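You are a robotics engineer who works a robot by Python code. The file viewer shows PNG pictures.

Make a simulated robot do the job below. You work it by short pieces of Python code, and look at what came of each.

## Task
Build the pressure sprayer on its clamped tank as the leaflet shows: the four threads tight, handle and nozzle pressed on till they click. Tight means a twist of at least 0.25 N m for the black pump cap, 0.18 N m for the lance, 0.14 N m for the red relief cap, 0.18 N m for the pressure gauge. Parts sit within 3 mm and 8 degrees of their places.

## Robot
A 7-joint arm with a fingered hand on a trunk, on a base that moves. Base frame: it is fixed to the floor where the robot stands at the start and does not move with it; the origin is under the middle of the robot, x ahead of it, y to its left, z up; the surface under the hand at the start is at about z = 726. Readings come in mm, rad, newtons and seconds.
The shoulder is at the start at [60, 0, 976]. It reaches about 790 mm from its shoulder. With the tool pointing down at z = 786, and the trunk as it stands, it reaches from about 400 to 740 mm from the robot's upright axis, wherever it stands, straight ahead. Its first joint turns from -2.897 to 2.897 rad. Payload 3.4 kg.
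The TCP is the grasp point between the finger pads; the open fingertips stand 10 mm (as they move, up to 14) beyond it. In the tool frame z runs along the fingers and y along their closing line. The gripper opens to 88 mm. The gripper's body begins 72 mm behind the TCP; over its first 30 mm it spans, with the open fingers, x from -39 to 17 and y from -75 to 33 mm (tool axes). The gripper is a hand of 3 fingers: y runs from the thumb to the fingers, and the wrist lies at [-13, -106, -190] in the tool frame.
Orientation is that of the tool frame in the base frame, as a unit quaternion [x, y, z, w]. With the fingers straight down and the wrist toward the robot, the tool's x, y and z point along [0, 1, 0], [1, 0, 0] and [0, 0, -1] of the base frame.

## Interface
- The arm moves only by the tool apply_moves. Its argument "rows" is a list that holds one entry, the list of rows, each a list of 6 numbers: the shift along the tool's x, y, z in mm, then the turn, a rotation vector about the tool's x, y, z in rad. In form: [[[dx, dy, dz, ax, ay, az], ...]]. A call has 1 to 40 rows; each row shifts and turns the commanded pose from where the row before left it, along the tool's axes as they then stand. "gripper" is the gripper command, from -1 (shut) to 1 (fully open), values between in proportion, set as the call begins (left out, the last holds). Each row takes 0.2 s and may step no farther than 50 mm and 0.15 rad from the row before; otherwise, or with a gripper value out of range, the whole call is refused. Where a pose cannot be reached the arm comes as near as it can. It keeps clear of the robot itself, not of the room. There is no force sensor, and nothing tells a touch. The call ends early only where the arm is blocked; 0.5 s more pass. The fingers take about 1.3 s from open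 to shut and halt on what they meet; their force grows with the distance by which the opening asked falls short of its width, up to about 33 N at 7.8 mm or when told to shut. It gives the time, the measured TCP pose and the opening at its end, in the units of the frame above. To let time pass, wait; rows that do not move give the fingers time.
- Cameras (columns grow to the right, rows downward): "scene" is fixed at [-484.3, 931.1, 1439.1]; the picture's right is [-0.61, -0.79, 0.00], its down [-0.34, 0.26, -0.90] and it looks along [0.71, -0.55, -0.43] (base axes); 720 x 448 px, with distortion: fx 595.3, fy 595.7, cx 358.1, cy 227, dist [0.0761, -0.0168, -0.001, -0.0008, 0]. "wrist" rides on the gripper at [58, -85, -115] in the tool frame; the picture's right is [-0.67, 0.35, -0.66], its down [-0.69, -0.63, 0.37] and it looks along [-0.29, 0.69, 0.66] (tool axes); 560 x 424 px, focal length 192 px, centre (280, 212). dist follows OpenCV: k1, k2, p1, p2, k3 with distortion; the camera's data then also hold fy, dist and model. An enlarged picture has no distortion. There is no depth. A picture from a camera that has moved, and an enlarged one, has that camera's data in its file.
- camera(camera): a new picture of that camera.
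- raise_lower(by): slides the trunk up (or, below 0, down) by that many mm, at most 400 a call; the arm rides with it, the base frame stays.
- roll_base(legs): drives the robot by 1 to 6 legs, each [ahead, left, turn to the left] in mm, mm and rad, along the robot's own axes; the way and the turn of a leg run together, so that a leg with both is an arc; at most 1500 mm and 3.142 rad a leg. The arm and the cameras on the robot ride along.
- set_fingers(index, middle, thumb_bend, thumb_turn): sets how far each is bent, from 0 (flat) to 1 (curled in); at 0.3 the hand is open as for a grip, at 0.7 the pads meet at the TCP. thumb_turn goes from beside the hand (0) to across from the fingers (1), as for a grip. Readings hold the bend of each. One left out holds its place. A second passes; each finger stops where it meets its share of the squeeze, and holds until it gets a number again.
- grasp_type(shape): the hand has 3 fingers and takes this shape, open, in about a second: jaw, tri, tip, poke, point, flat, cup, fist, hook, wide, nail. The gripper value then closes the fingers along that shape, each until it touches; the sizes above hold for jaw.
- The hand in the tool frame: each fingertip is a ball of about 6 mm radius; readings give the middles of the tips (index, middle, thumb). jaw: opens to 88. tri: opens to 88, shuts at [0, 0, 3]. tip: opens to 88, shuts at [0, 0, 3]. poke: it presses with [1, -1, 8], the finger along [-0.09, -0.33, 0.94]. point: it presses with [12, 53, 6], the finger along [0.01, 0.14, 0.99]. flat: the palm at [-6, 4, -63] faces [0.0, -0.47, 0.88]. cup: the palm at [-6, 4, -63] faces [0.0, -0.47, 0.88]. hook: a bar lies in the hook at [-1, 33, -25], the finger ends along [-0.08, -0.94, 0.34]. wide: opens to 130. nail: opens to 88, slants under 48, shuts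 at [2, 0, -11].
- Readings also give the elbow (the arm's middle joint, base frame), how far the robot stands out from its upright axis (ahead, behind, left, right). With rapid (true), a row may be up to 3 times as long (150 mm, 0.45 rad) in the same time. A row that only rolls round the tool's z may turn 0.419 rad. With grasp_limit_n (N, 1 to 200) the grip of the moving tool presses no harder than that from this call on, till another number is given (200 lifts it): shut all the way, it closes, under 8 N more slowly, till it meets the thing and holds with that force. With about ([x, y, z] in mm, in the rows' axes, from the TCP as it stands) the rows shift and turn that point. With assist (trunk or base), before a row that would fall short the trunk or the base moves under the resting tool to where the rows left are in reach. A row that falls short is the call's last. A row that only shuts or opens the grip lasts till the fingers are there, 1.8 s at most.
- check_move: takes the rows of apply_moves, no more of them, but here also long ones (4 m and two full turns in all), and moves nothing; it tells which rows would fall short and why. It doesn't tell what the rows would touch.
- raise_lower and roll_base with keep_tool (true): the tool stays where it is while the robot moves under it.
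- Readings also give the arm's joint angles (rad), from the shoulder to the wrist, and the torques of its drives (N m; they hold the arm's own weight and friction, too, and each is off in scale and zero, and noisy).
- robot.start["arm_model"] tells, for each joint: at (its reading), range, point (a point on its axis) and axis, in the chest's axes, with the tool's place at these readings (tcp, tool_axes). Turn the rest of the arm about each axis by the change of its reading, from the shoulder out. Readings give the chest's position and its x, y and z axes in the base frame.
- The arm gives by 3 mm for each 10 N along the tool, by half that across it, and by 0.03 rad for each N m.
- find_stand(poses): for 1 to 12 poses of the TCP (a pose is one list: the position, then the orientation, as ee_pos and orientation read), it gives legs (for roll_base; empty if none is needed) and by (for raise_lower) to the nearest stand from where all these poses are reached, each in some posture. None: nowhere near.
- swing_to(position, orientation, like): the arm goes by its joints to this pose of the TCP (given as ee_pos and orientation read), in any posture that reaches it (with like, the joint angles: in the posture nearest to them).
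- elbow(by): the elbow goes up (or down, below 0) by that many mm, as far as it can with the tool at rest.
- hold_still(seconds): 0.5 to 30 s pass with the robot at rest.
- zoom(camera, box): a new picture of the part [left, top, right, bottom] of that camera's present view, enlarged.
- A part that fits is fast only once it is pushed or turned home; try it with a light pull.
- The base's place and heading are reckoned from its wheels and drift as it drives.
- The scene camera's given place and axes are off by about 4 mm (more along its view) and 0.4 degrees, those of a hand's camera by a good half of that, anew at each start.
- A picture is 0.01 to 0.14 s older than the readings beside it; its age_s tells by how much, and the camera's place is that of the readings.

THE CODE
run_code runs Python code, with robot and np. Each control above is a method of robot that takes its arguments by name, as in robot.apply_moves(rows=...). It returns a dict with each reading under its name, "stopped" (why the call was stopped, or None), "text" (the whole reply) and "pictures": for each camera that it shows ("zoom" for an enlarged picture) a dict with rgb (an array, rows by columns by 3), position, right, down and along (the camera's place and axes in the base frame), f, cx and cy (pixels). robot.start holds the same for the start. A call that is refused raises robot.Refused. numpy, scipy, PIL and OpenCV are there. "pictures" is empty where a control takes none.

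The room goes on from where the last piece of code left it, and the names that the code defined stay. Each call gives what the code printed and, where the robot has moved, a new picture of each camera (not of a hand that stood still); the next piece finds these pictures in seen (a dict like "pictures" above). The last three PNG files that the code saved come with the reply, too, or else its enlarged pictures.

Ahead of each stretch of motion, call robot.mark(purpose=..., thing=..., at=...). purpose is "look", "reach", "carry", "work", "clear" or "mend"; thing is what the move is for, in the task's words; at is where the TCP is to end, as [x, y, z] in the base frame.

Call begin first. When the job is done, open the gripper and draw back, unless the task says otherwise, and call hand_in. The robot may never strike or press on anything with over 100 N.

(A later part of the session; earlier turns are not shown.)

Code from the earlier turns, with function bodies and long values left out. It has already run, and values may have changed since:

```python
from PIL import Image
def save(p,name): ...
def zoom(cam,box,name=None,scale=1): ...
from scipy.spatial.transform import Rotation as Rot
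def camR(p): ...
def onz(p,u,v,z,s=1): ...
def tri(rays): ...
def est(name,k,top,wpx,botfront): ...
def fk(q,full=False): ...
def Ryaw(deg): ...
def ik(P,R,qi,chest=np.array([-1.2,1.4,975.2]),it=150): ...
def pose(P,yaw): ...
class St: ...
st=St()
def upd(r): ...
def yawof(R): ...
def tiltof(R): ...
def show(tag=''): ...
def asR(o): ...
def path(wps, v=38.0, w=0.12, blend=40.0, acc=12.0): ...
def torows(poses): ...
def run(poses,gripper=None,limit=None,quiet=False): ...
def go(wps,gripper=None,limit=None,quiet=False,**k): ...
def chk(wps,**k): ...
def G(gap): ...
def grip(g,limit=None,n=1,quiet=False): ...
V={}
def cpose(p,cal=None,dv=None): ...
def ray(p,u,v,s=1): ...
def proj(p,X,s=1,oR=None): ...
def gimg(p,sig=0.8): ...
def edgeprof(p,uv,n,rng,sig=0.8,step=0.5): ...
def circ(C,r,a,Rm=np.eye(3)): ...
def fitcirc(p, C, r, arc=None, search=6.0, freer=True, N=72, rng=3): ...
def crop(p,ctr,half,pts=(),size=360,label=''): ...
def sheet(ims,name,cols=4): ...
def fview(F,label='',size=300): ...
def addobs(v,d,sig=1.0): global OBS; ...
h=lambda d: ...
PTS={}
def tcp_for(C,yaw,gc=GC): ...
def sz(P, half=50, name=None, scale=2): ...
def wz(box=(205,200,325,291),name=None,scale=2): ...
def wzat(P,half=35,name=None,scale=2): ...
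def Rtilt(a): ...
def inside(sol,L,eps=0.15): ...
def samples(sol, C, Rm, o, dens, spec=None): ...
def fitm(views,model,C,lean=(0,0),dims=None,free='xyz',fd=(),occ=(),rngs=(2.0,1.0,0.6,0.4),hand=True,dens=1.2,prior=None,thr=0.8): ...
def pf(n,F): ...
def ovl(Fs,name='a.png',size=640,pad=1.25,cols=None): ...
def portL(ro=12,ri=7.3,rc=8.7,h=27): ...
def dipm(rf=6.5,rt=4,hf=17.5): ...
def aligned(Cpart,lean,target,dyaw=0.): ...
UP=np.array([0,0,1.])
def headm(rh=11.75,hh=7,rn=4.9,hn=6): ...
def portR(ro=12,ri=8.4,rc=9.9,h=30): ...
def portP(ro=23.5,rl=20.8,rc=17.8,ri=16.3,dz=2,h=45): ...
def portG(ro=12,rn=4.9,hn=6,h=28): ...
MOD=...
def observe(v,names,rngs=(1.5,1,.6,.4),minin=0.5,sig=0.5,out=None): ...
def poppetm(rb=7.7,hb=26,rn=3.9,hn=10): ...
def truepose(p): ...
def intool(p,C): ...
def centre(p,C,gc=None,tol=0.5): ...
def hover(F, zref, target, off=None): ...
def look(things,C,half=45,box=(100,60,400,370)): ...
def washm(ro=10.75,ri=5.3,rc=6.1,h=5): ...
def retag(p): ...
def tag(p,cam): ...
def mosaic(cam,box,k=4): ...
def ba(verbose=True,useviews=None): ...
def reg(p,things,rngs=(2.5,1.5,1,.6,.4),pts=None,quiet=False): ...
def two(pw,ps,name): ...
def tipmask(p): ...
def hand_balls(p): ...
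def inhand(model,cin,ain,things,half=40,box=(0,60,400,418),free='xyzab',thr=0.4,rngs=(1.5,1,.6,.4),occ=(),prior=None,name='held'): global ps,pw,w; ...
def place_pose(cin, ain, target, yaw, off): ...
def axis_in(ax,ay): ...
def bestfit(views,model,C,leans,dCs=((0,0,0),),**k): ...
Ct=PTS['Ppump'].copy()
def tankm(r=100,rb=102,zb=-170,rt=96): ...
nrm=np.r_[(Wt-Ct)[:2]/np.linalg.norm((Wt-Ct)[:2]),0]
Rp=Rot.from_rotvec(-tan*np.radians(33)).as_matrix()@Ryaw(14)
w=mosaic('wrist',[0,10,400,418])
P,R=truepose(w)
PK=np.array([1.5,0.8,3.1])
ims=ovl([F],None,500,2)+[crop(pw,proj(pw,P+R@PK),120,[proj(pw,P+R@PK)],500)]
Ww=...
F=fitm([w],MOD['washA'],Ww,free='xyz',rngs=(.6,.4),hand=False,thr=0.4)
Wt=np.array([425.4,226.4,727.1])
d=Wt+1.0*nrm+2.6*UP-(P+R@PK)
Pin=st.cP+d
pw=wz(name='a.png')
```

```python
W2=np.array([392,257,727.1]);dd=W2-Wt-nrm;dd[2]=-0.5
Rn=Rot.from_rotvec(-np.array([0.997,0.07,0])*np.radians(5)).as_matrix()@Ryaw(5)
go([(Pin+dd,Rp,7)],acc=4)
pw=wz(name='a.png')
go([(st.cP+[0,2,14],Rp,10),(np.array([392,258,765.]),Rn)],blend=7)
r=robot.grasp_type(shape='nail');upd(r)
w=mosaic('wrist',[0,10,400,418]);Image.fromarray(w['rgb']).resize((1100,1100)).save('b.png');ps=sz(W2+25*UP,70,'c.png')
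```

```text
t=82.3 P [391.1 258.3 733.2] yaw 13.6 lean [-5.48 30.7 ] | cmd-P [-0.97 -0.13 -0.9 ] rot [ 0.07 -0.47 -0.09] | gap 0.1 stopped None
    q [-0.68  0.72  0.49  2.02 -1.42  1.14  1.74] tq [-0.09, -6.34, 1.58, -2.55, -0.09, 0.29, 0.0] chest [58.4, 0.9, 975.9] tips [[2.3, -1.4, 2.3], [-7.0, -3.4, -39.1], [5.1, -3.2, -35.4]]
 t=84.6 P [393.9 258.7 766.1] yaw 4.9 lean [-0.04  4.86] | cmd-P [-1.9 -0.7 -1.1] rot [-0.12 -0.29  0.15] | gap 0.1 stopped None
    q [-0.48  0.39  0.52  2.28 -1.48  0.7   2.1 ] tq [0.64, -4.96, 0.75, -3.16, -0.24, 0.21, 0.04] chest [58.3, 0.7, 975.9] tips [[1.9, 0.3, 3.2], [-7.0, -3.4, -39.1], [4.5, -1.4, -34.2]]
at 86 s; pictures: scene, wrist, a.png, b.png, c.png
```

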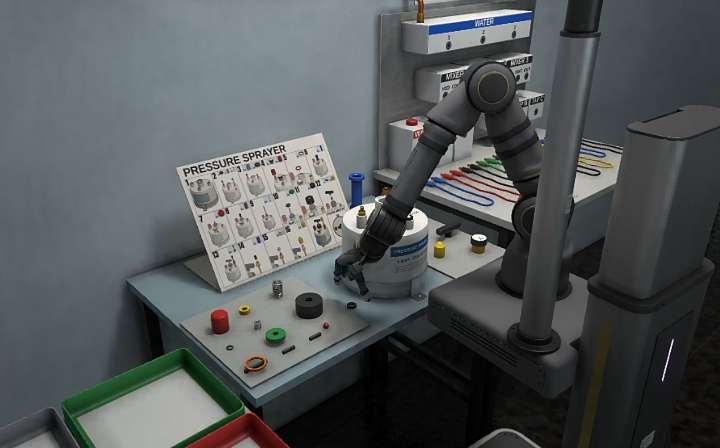

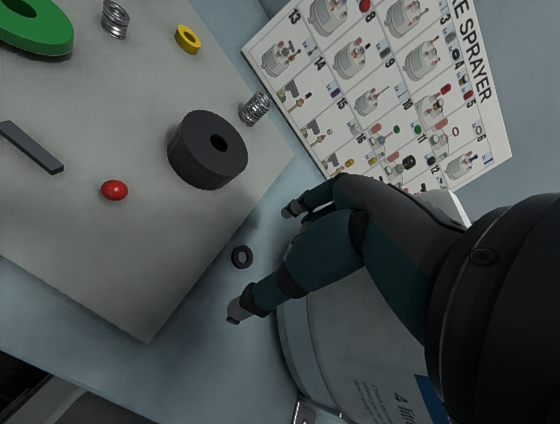

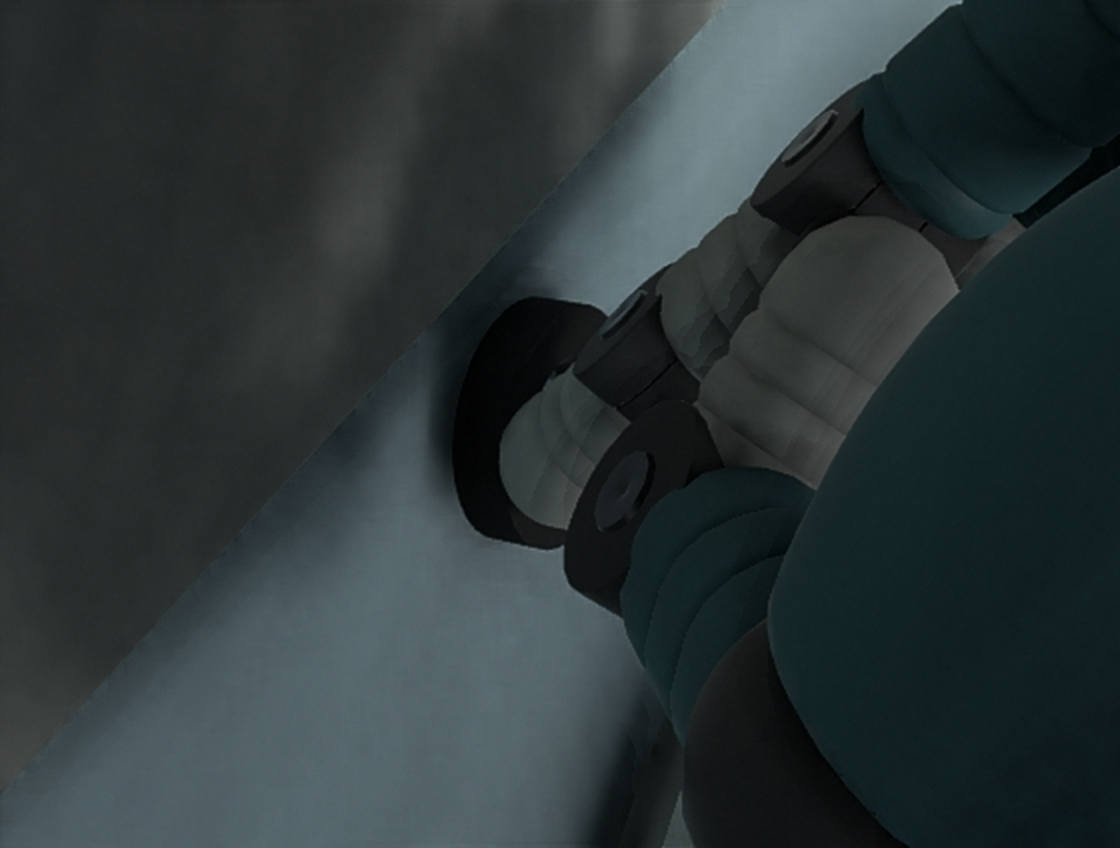

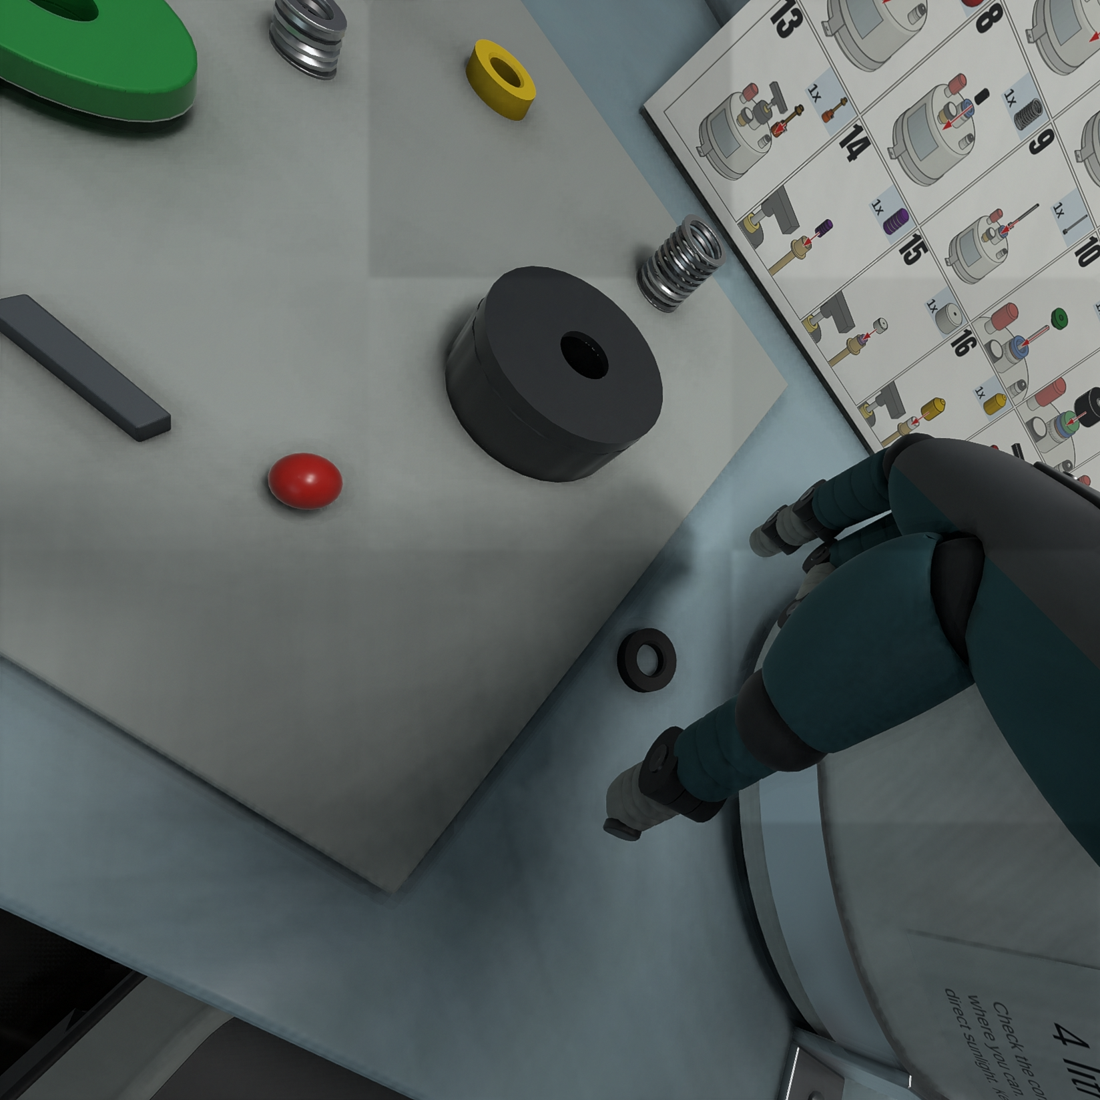

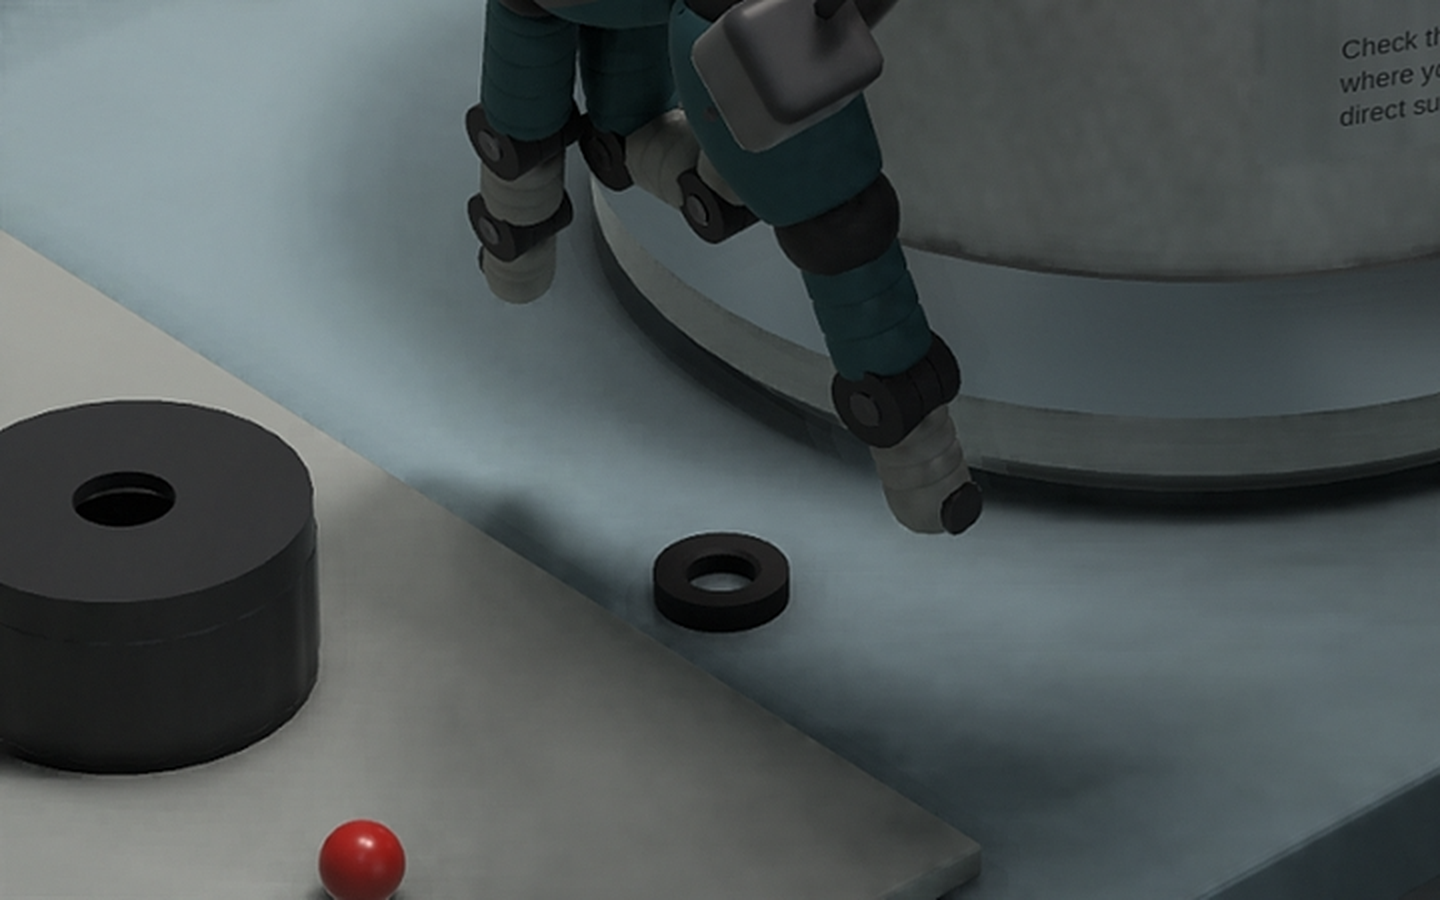

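```python
V['w10']=w;k=1648/1100
addobs('w10',dict(matLbr=(787*k,385*k),matLfr=(395*k,892*k),ball=(305*k,481*k)),1.5)
w['dv']=np.r_[0.5*(w['eP']-w['tP']),0,0,0];observe('w10',['cap','yellow'],rngs=(2.5,1.5,1,.6,.4));ba(False);print(truepose(w)[0]-st.cP)
F=fitm([w,ps],MOD['washA'],onz(ps,721,572,727.1,2),rngs=(2.5,1.5,1,.6,.4),hand=False,thr=0.4);pf('seal',F);W2=F['C'].copy()
pb=sz([341,388,735],25,'a.png');pwb=wz([0,105,80,175],'b.png');pwb['dv']=w['dv']
```

```text
w10 ['cap 0.61 1.8', 'yellow 0.60 2.3']
[1.12 0.16 1.15]
seal C [396.52 254.71 726.13] lean [0. 0.] {} inl [0.91, 0.86]
at 86 s; pictures: a.png, b.png
```

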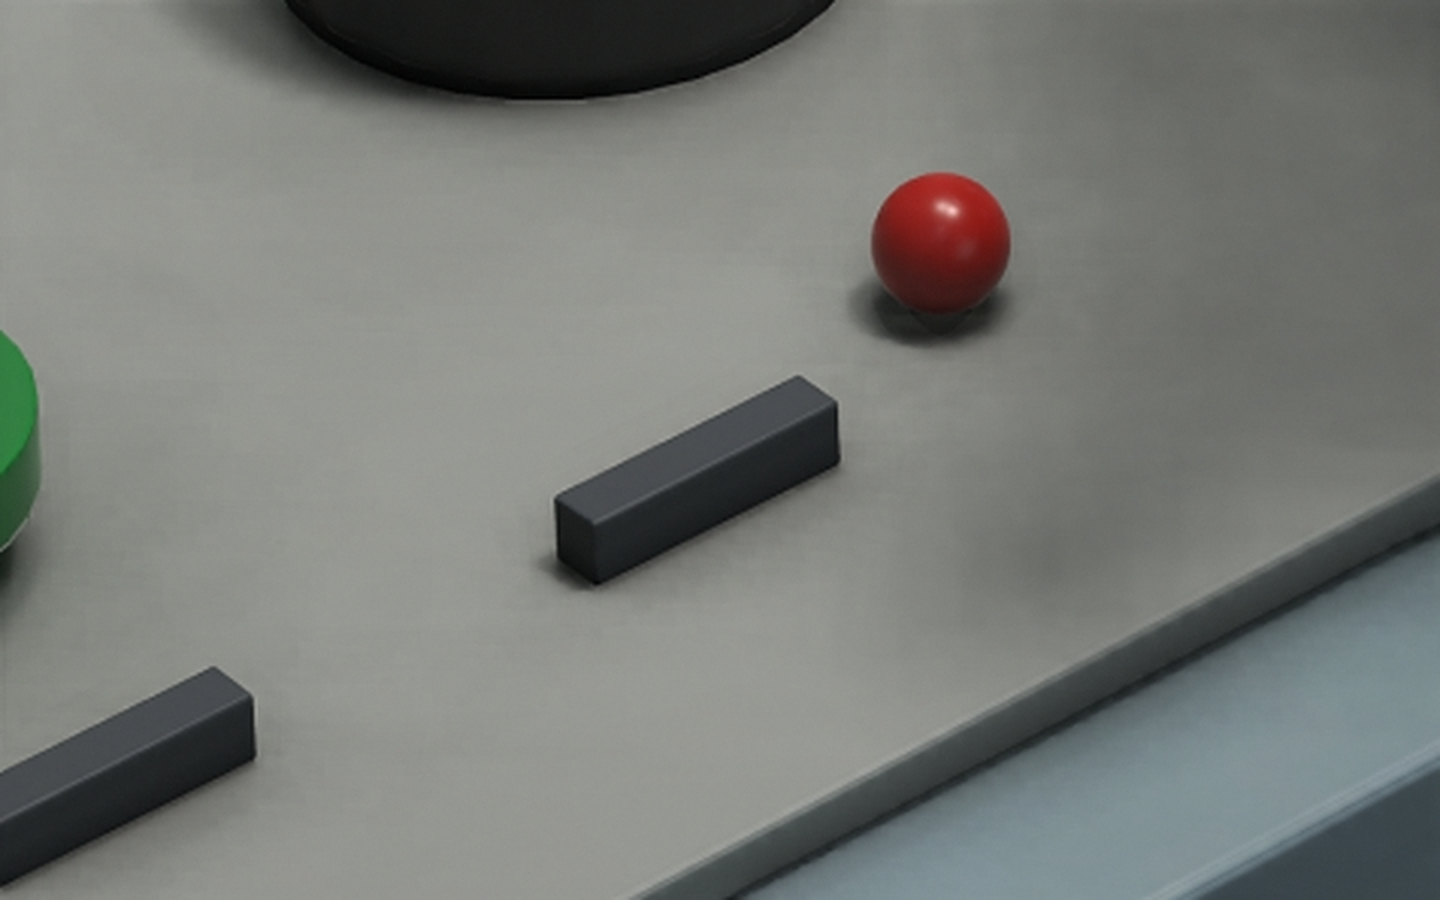

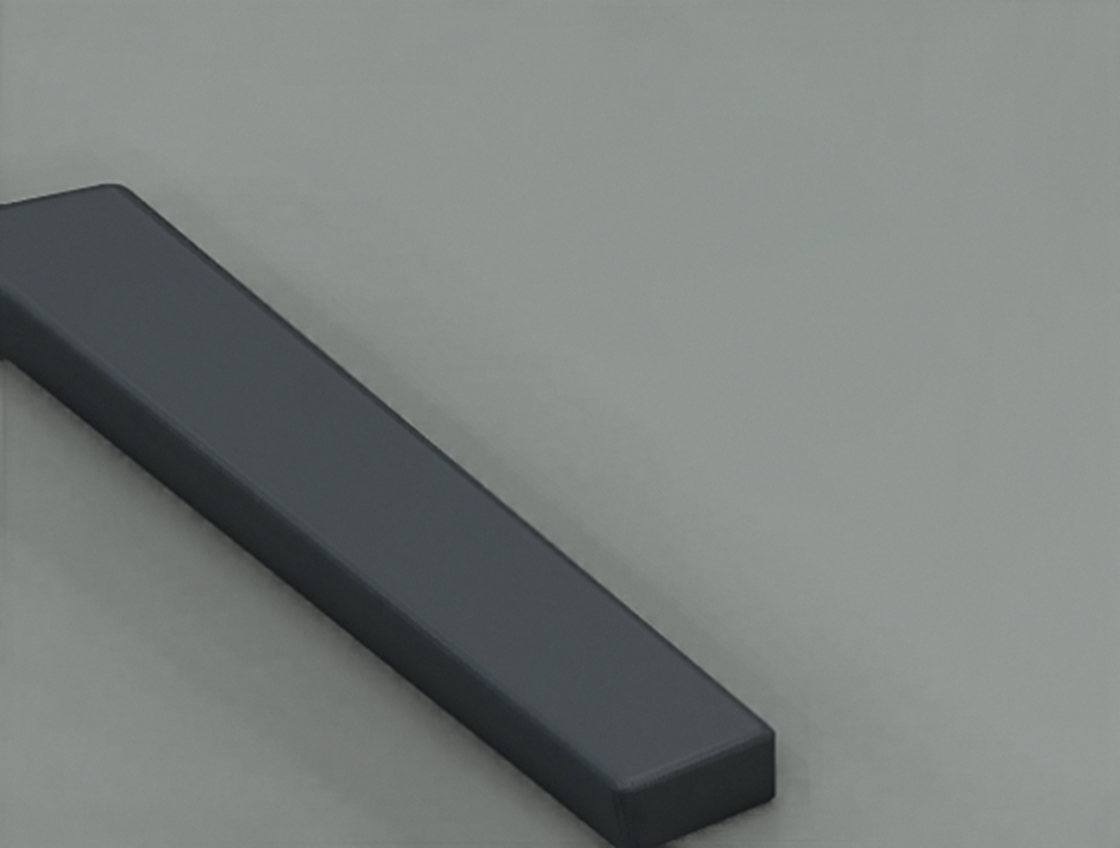

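```python
cs=[tri([ray(pwb,*a,2),ray(pb,*b,2)]) for a,b in (((118,183),(555,497)),((776,731),(798,375)),((620,792),(838,403)))]
for c in cs: print(c)
zb=np.mean([c[0][2] for c in cs]);BAR=np.mean([onz(pb,*uv,zb,2) for uv in ((555,497),(596,522),(838,403),(798,375))],0);print('bar',BAR,'ball',PTS['ball'],PTS['matLfr'],PTS['washB'])
P,R=truepose(w);off=P-st.cP
NC=np.array([1.8,-1.3,-5.5])
T=np.array([W2[0],W2[1],721.5+2.5])-R@NC-off
go([(T+[0,0,20],st.cR,12),(T,st.cR,7)],gripper=G(32),blend=8)
w=mosaic('wrist',[0,10,400,418]);reg(w,['cap','yellow']);pw=wz();pw['dv']=w['dv'];ps=sz(W2+10*UP,45,'a.png')
F=fitm([pw,ps],MOD['washA'],W2,rngs=(1.5,1,.6,.4),thr=0.4);pf('seal',F);print(intool(pw,F['C']));ovl([F],'b.png',pad=2.2)
```

```text
(array([345.75, 401.91, 733.73]), [0.030285814705127066, 0.0302858147049052])
(array([347.59, 374.38, 733.75]), [0.015653292336642734, 0.015653292336741544])
(array([341.81, 374.  , 733.74]), [0.010976179415233005, 0.010976179415076035])
bar [343.86 387.86 733.74] ball [356.44 352.23 733.72] [311.63 270.99 726.24] [437.3  514.32 731.87]
 t=87.5 P [396.8 252.2 718.6] yaw 5.0 lean [-0.05  4.86] | cmd-P [ 0.07  0.2  -1.08] rot [-0.12 -0.3  -0.02] | gap 31.3 stopped None
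    q [-0.52  0.56  0.45  2.26 -1.72  0.72  2.32] tq [0.13, -5.16, 1.14, -2.68, -0.2, 0.37, 0.03] chest [58.4, 0.7, 975.9] tips [[1.2, 22.2, -11.9], [-8.0, -2.6, -40.3], [1.6, -21.6, -10.7]]
reg ['cap 0.78'] res 0.0 true-ee [ 0.51  0.2  -0.32] true-cmd [0.45 0.   0.76] [0.02 0.22 0.14]
seal C [396.48 254.86 726.21] lean [0. 0.] {} inl [0.83, 0.85]
[ 1.83 -0.65 -8.11]
at 88 s; pictures: scene, wrist, a.png, b.png
```

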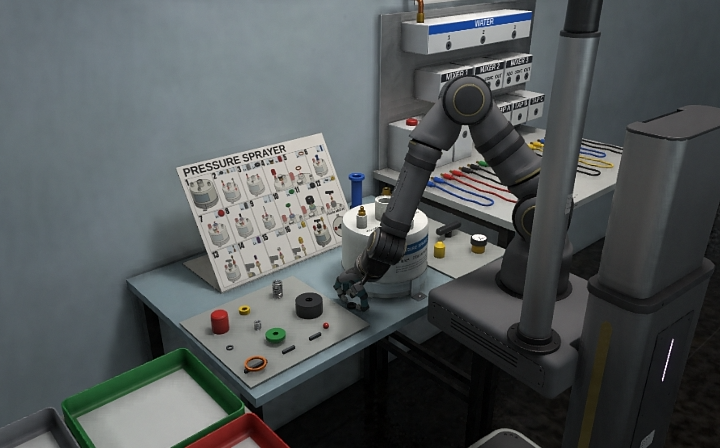

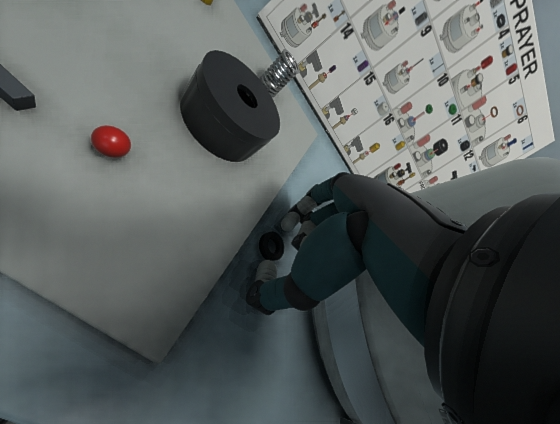

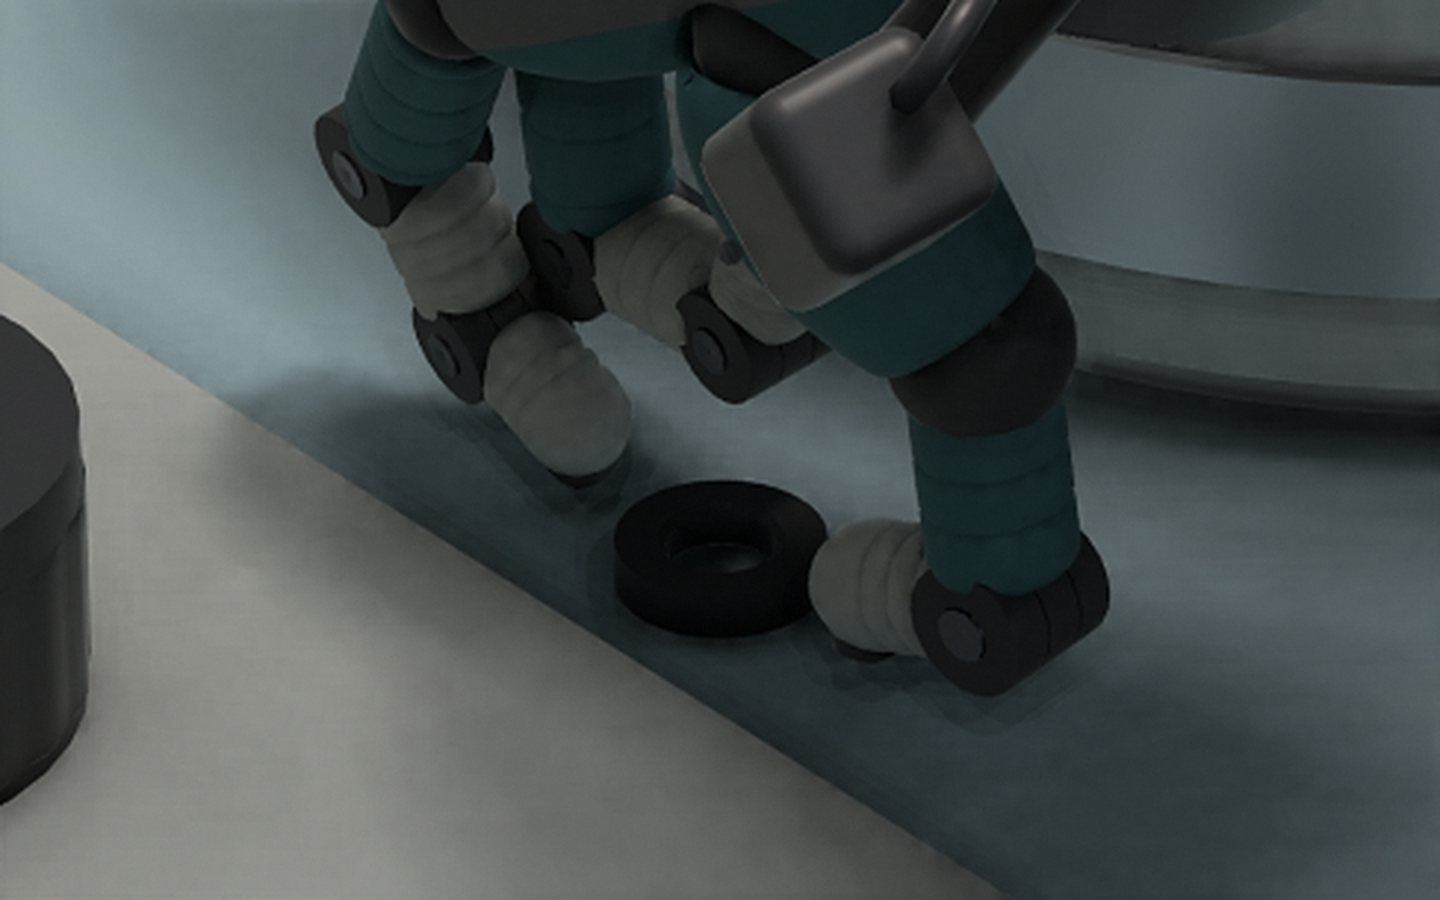

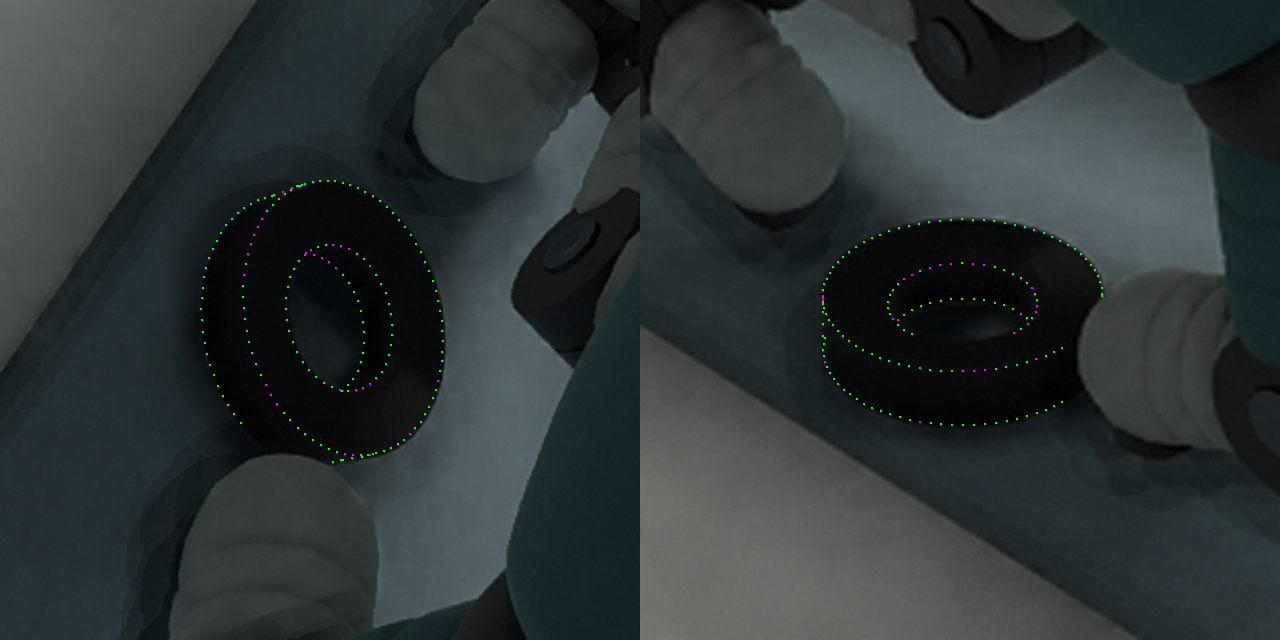

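```python
R=truepose(pw)[1]
run([(st.cP+R@np.array([-0.1,0.4,0])-3.4*UP,st.cR)],quiet=True)
grip(-1,limit=5)
cin=np.array([2,-1.6,-10.2]);Rb=Rot.from_euler('z',23,degrees=True).as_matrix()@st.cR
P1=BAR+(5.2+2.5)*UP-Rb@cin-np.array([0,0,0.8])
go([(st.cP+30*UP,st.cR,9),((350,310,748),Rb),(P1+[0,0,14],Rb),(P1,Rb,8)],blend=[12,30,8],v=32,acc=9)
F=inhand(MOD['washA'],cin,axis_in(-4,0),['cap','yellow','green','ring'],box=(0,10,400,418))
F=bestfit([pw,ps],MOD['washA'],F['C'],[F['lean'],(-4,7),(4,-7),(0,0)],[(0,0,0),(0,0,-.8)],rngs=(1.5,1,.6,.4),thr=0.4);pf('washer',F);print(intool(pw,F['C']),BAR)
ovl([F],pad=2.2)
```

```text
t=89.8 P [395.6 252.2 715.9] yaw 5.0 lean [-0.05  4.86] | cmd-P [ 1.67  0.14 -1.77] rot [-0.12 -0.3  -0.02] | gap 15.8 stopped None
    q [-0.52  0.57  0.45  2.26 -1.73  0.72  2.33] tq [-0.08, -5.17, 1.3, -2.43, -0.17, 0.01, 0.03] chest [58.2, 0.6, 975.9] tips [[2.1, 12.8, -10.8], [-7.1, -3.6, -46.2], [2.0, -15.8, -10.9]]
 t=93.1 P [347.1 385.8 731.6] yaw 27.7 lean [-1.99  4.68] | cmd-P [-0.49  0.26 -0.95] rot [ 0.22 -0.26  0.34] | gap 15.1 stopped None
    q [-0.71  0.69  0.55  2.   -1.65  0.73  1.99] tq [-0.27, -5.51, 1.62, -2.94, -0.24, 0.09, 0.04] chest [58.3, 0.9, 975.9] tips [[3.0, 13.3, -11.0], [-7.1, -1.7, -47.5], [2.0, -15.8, -10.9]]
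reg ['cap 0.21', 'yellow 0.97', 'green 0.74', 'ring 0.75'] res 0.3 true-ee [0.2  0.61 0.43] true-cmd [0.69 0.35 1.38] [-0.24  0.23 -0.26]
held C [344.86 388.48 741.96] lean [5.23 1.65] {} inl [0.46, 0.43]
   in tool [  2.07  -1.26 -10.15] [-6.05  5.  ]
washer C [344.3  388.54 740.54] lean [-4.69  8.49] {} inl [0.8, 0.77]
[ 2.51 -1.72 -8.76] [343.86 387.86 733.74]
at 93 s; pictures: scene, wrist, a.png
```

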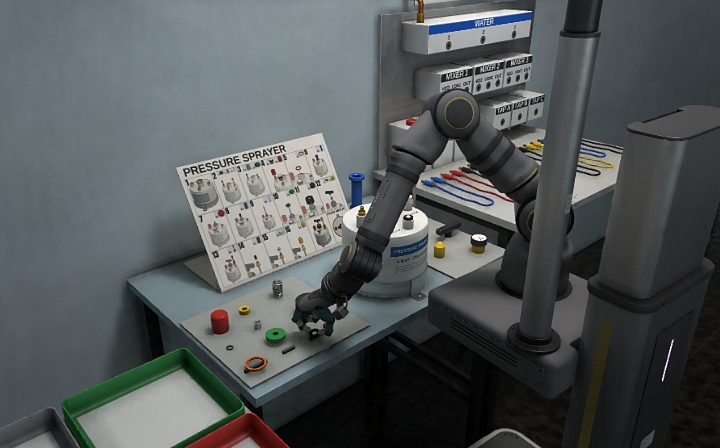

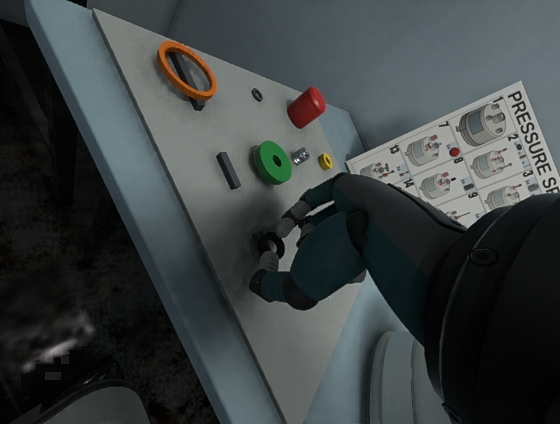

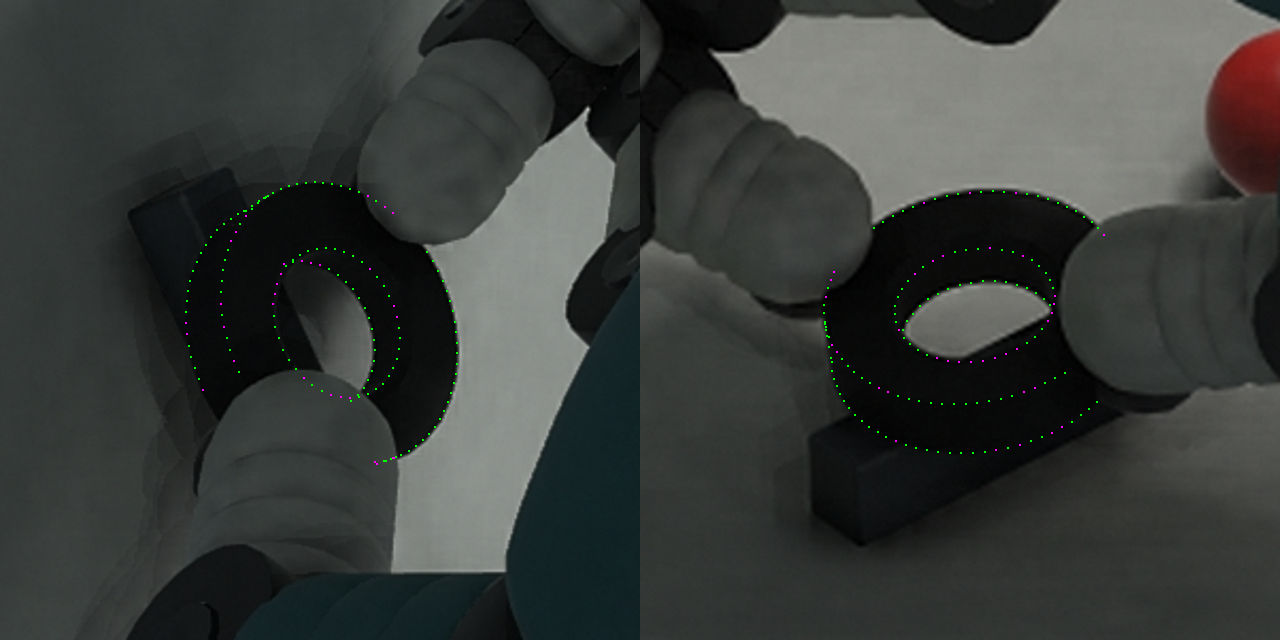

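```python
run([(st.cP+[-0.6,-0.3,-1.9],st.cR)],quiet=True)
grip(G(32),quiet=True)
go([(np.array([343.5,387.5,757.]),30,12)],quiet=True)
r=robot.grasp_type(shape='jaw');upd(r)
w=mosaic('wrist',[0,10,400,418]);reg(w,['yellow','green','ring']);pw=wz();pw['dv']=w['dv'];ps=sz(BAR+10*UP,45,'a.png')
F=bestfit([pw,ps],MOD['washA'],BAR+5.2*UP,[(0,0)],[(0,0,0),(1,0,0),(-1,0,0),(0,1.5,0)],rngs=(2.5,1.5,1,.6,.4),thr=0.4);pf('seal',F);ovl([F],'b.png',pad=2)
```

```text
reg ['yellow 0.95', 'green 0.79', 'ring 0.74'] res 0.2 true-ee [0.68 0.09 0.19] true-cmd [0.88 0.49 0.49] [-0.34  0.2  -0.15]
seal C [343.18 388.06 739.03] lean [-0.55  0.6 ] {} inl [0.84, 0.71]
at 97 s; pictures: scene, wrist, a.png, b.png
```

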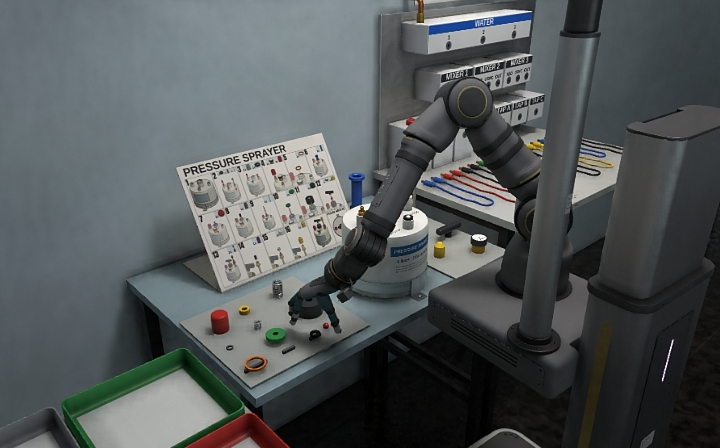

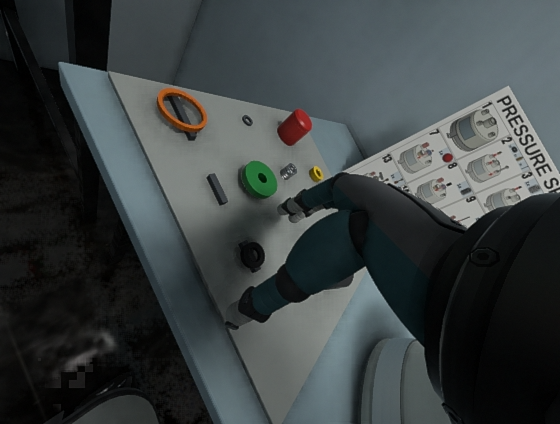

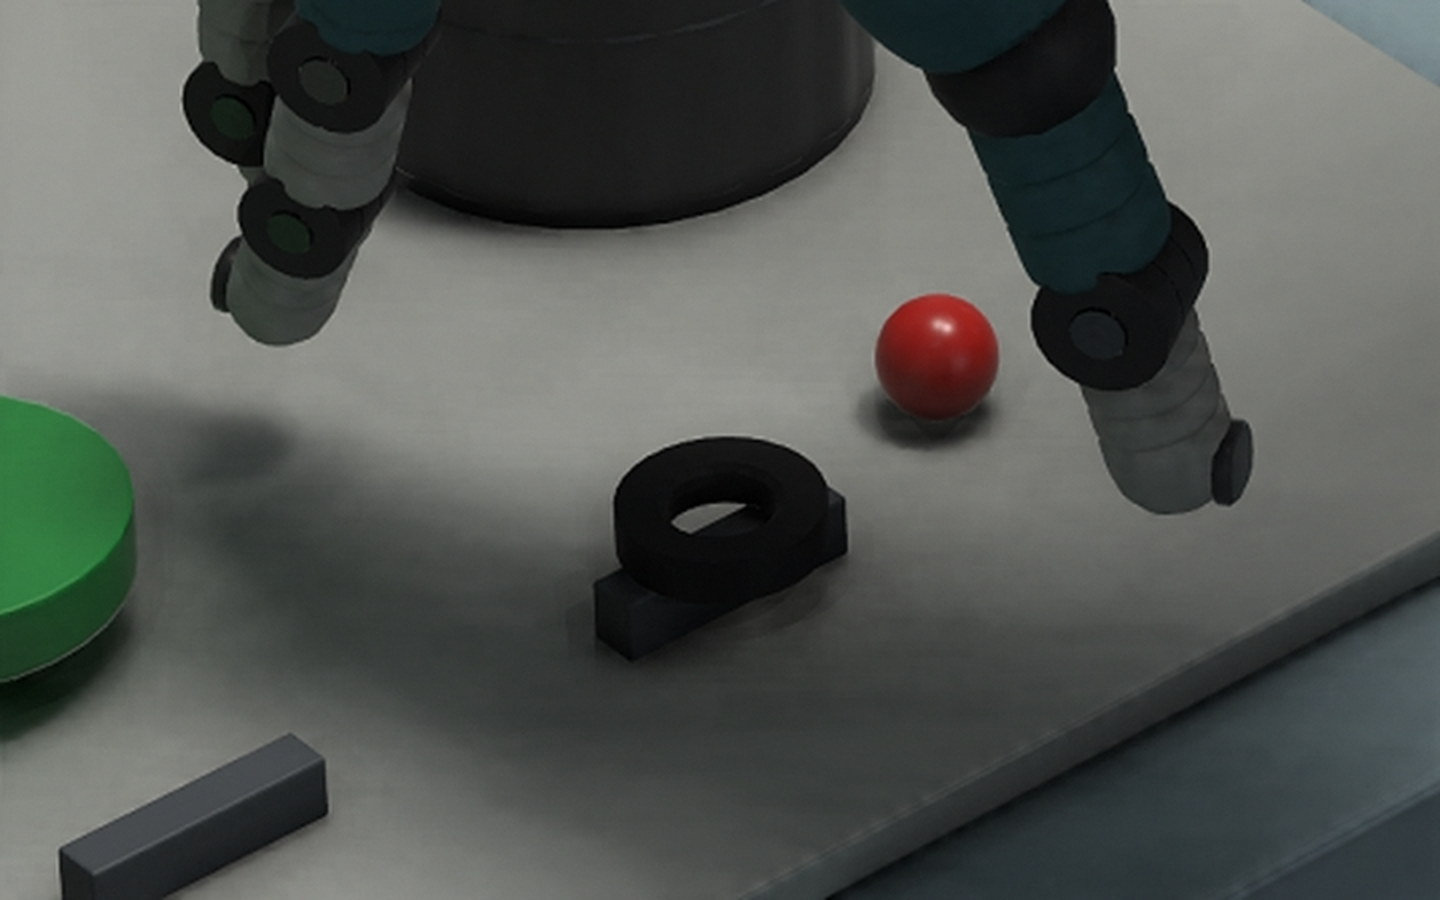

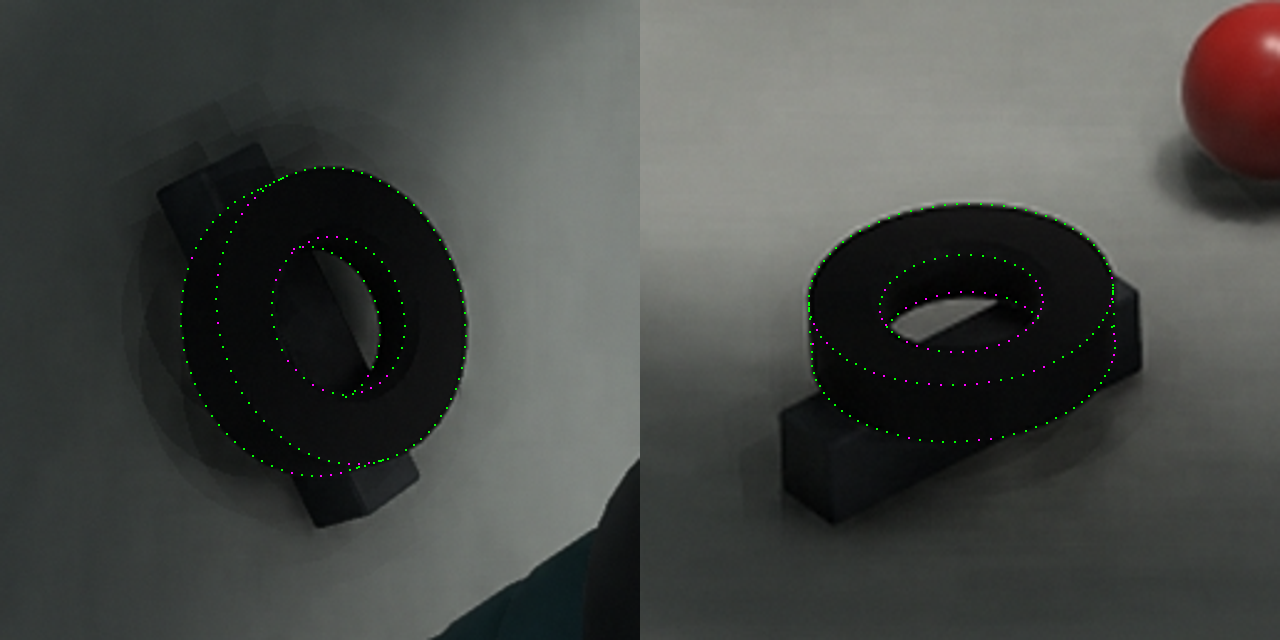

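```python
W3=F['C'].copy();P,R=truepose(pw);off=P-st.cP
GC=np.array([-1.8,0.8,2.7])
T=W3-2.8*UP-R@GC-off-[0,0,0.3]
go([(T+[0,0,8],st.cR,7),(T,st.cR,5)],gripper=G(30),limit=20,blend=4)
w=mosaic('wrist',[0,10,400,418]);reg(w,['yellow','green','ring']);print(intool(w,W3-2.8*UP))
centre(w,W3-2.8*UP,tol=0.7)
grip(G(15.5),limit=6)
pw0=wz();ps0=sz(W3,40);two(pw0,ps0,'a.png')
go([(st.cP+25*UP,st.cR,9)])
F=inhand(MOD['washA'],[-1.8,0.8,-0.1],axis_in(0,0),['yellow','green','ring'],box=(0,10,400,418));ovl([F],'b.png',pad=2.2)
```

```text
t=98.8 P [341.3 389.3 739. ] yaw 29.8 lean [0.07 0.36] | cmd-P [-0.58 -0.55 -0.86] rot [ 0.36 -0.07  0.16] | gap 28.8 stopped None
    q [-0.67  0.64  0.56  2.05 -1.73  0.62  2.07] tq [0.24, -5.63, 1.69, -3.13, -0.17, 0.23, 0.04] chest [58.3, 0.9, 975.9] tips [[4.3, 18.8, 3.5], [-8.7, 22.1, 2.5], [-0.2, -17.7, 1.9]]
reg ['yellow 0.96', 'green 0.80', 'ring 0.76'] res 0.3 true-ee [-0.07  0.51 -0.16] true-cmd [0.51 1.06 0.7 ] [-0.28  0.14 -0.14]
[-2.48  0.84  2.62]
centre by [ 0.37 -0.57  0.08]
 t=100.1 P [341.5 389.2 739. ] yaw 29.8 lean [0.07 0.36] | cmd-P [-0.78 -0.45 -0.86] rot [ 0.36 -0.07  0.16] | gap 17.5 stopped None
    q [-0.67  0.63  0.56  2.05 -1.73  0.62  2.07] tq [0.07, -5.84, 1.75, -3.13, -0.16, 0.13, 0.0] chest [58.3, 0.9, 975.9] tips [[5.5, 13.1, 3.1], [-9.7, 13.4, 2.9], [0.1, -13.9, 2.1]]
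 t=101.5 P [341.3 389.1 764.3] yaw 29.8 lean [0.07 0.36] | cmd-P [-0.58 -0.35 -1.16] rot [ 0.36 -0.07  0.16] | gap 17.7 stopped None
    q [-0.64  0.56  0.59  2.07 -1.61  0.61  1.97] tq [0.27, -5.26, 1.68, -3.88, -0.13, 0.25, 0.03] chest [58.3, 0.9, 975.9] tips [[5.1, 13.6, 2.7], [-9.7, 13.4, 2.9], [0.1, -13.9, 2.1]]
reg ['yellow 0.95', 'green 0.78', 'ring 0.74'] res 0.2 true-ee [ 0.09 -0.2  -0.79] true-cmd [0.67 0.15 0.37] [-0.32  0.16 -0.11]
held C [343.19 386.63 764.43] lean [0.49 2.01] {} inl [0.87, 0.75]
   in tool [-2.87  0.43 -0.91] [1.3  1.13]
at 102 s; pictures: scene, wrist, a.png, b.png
```

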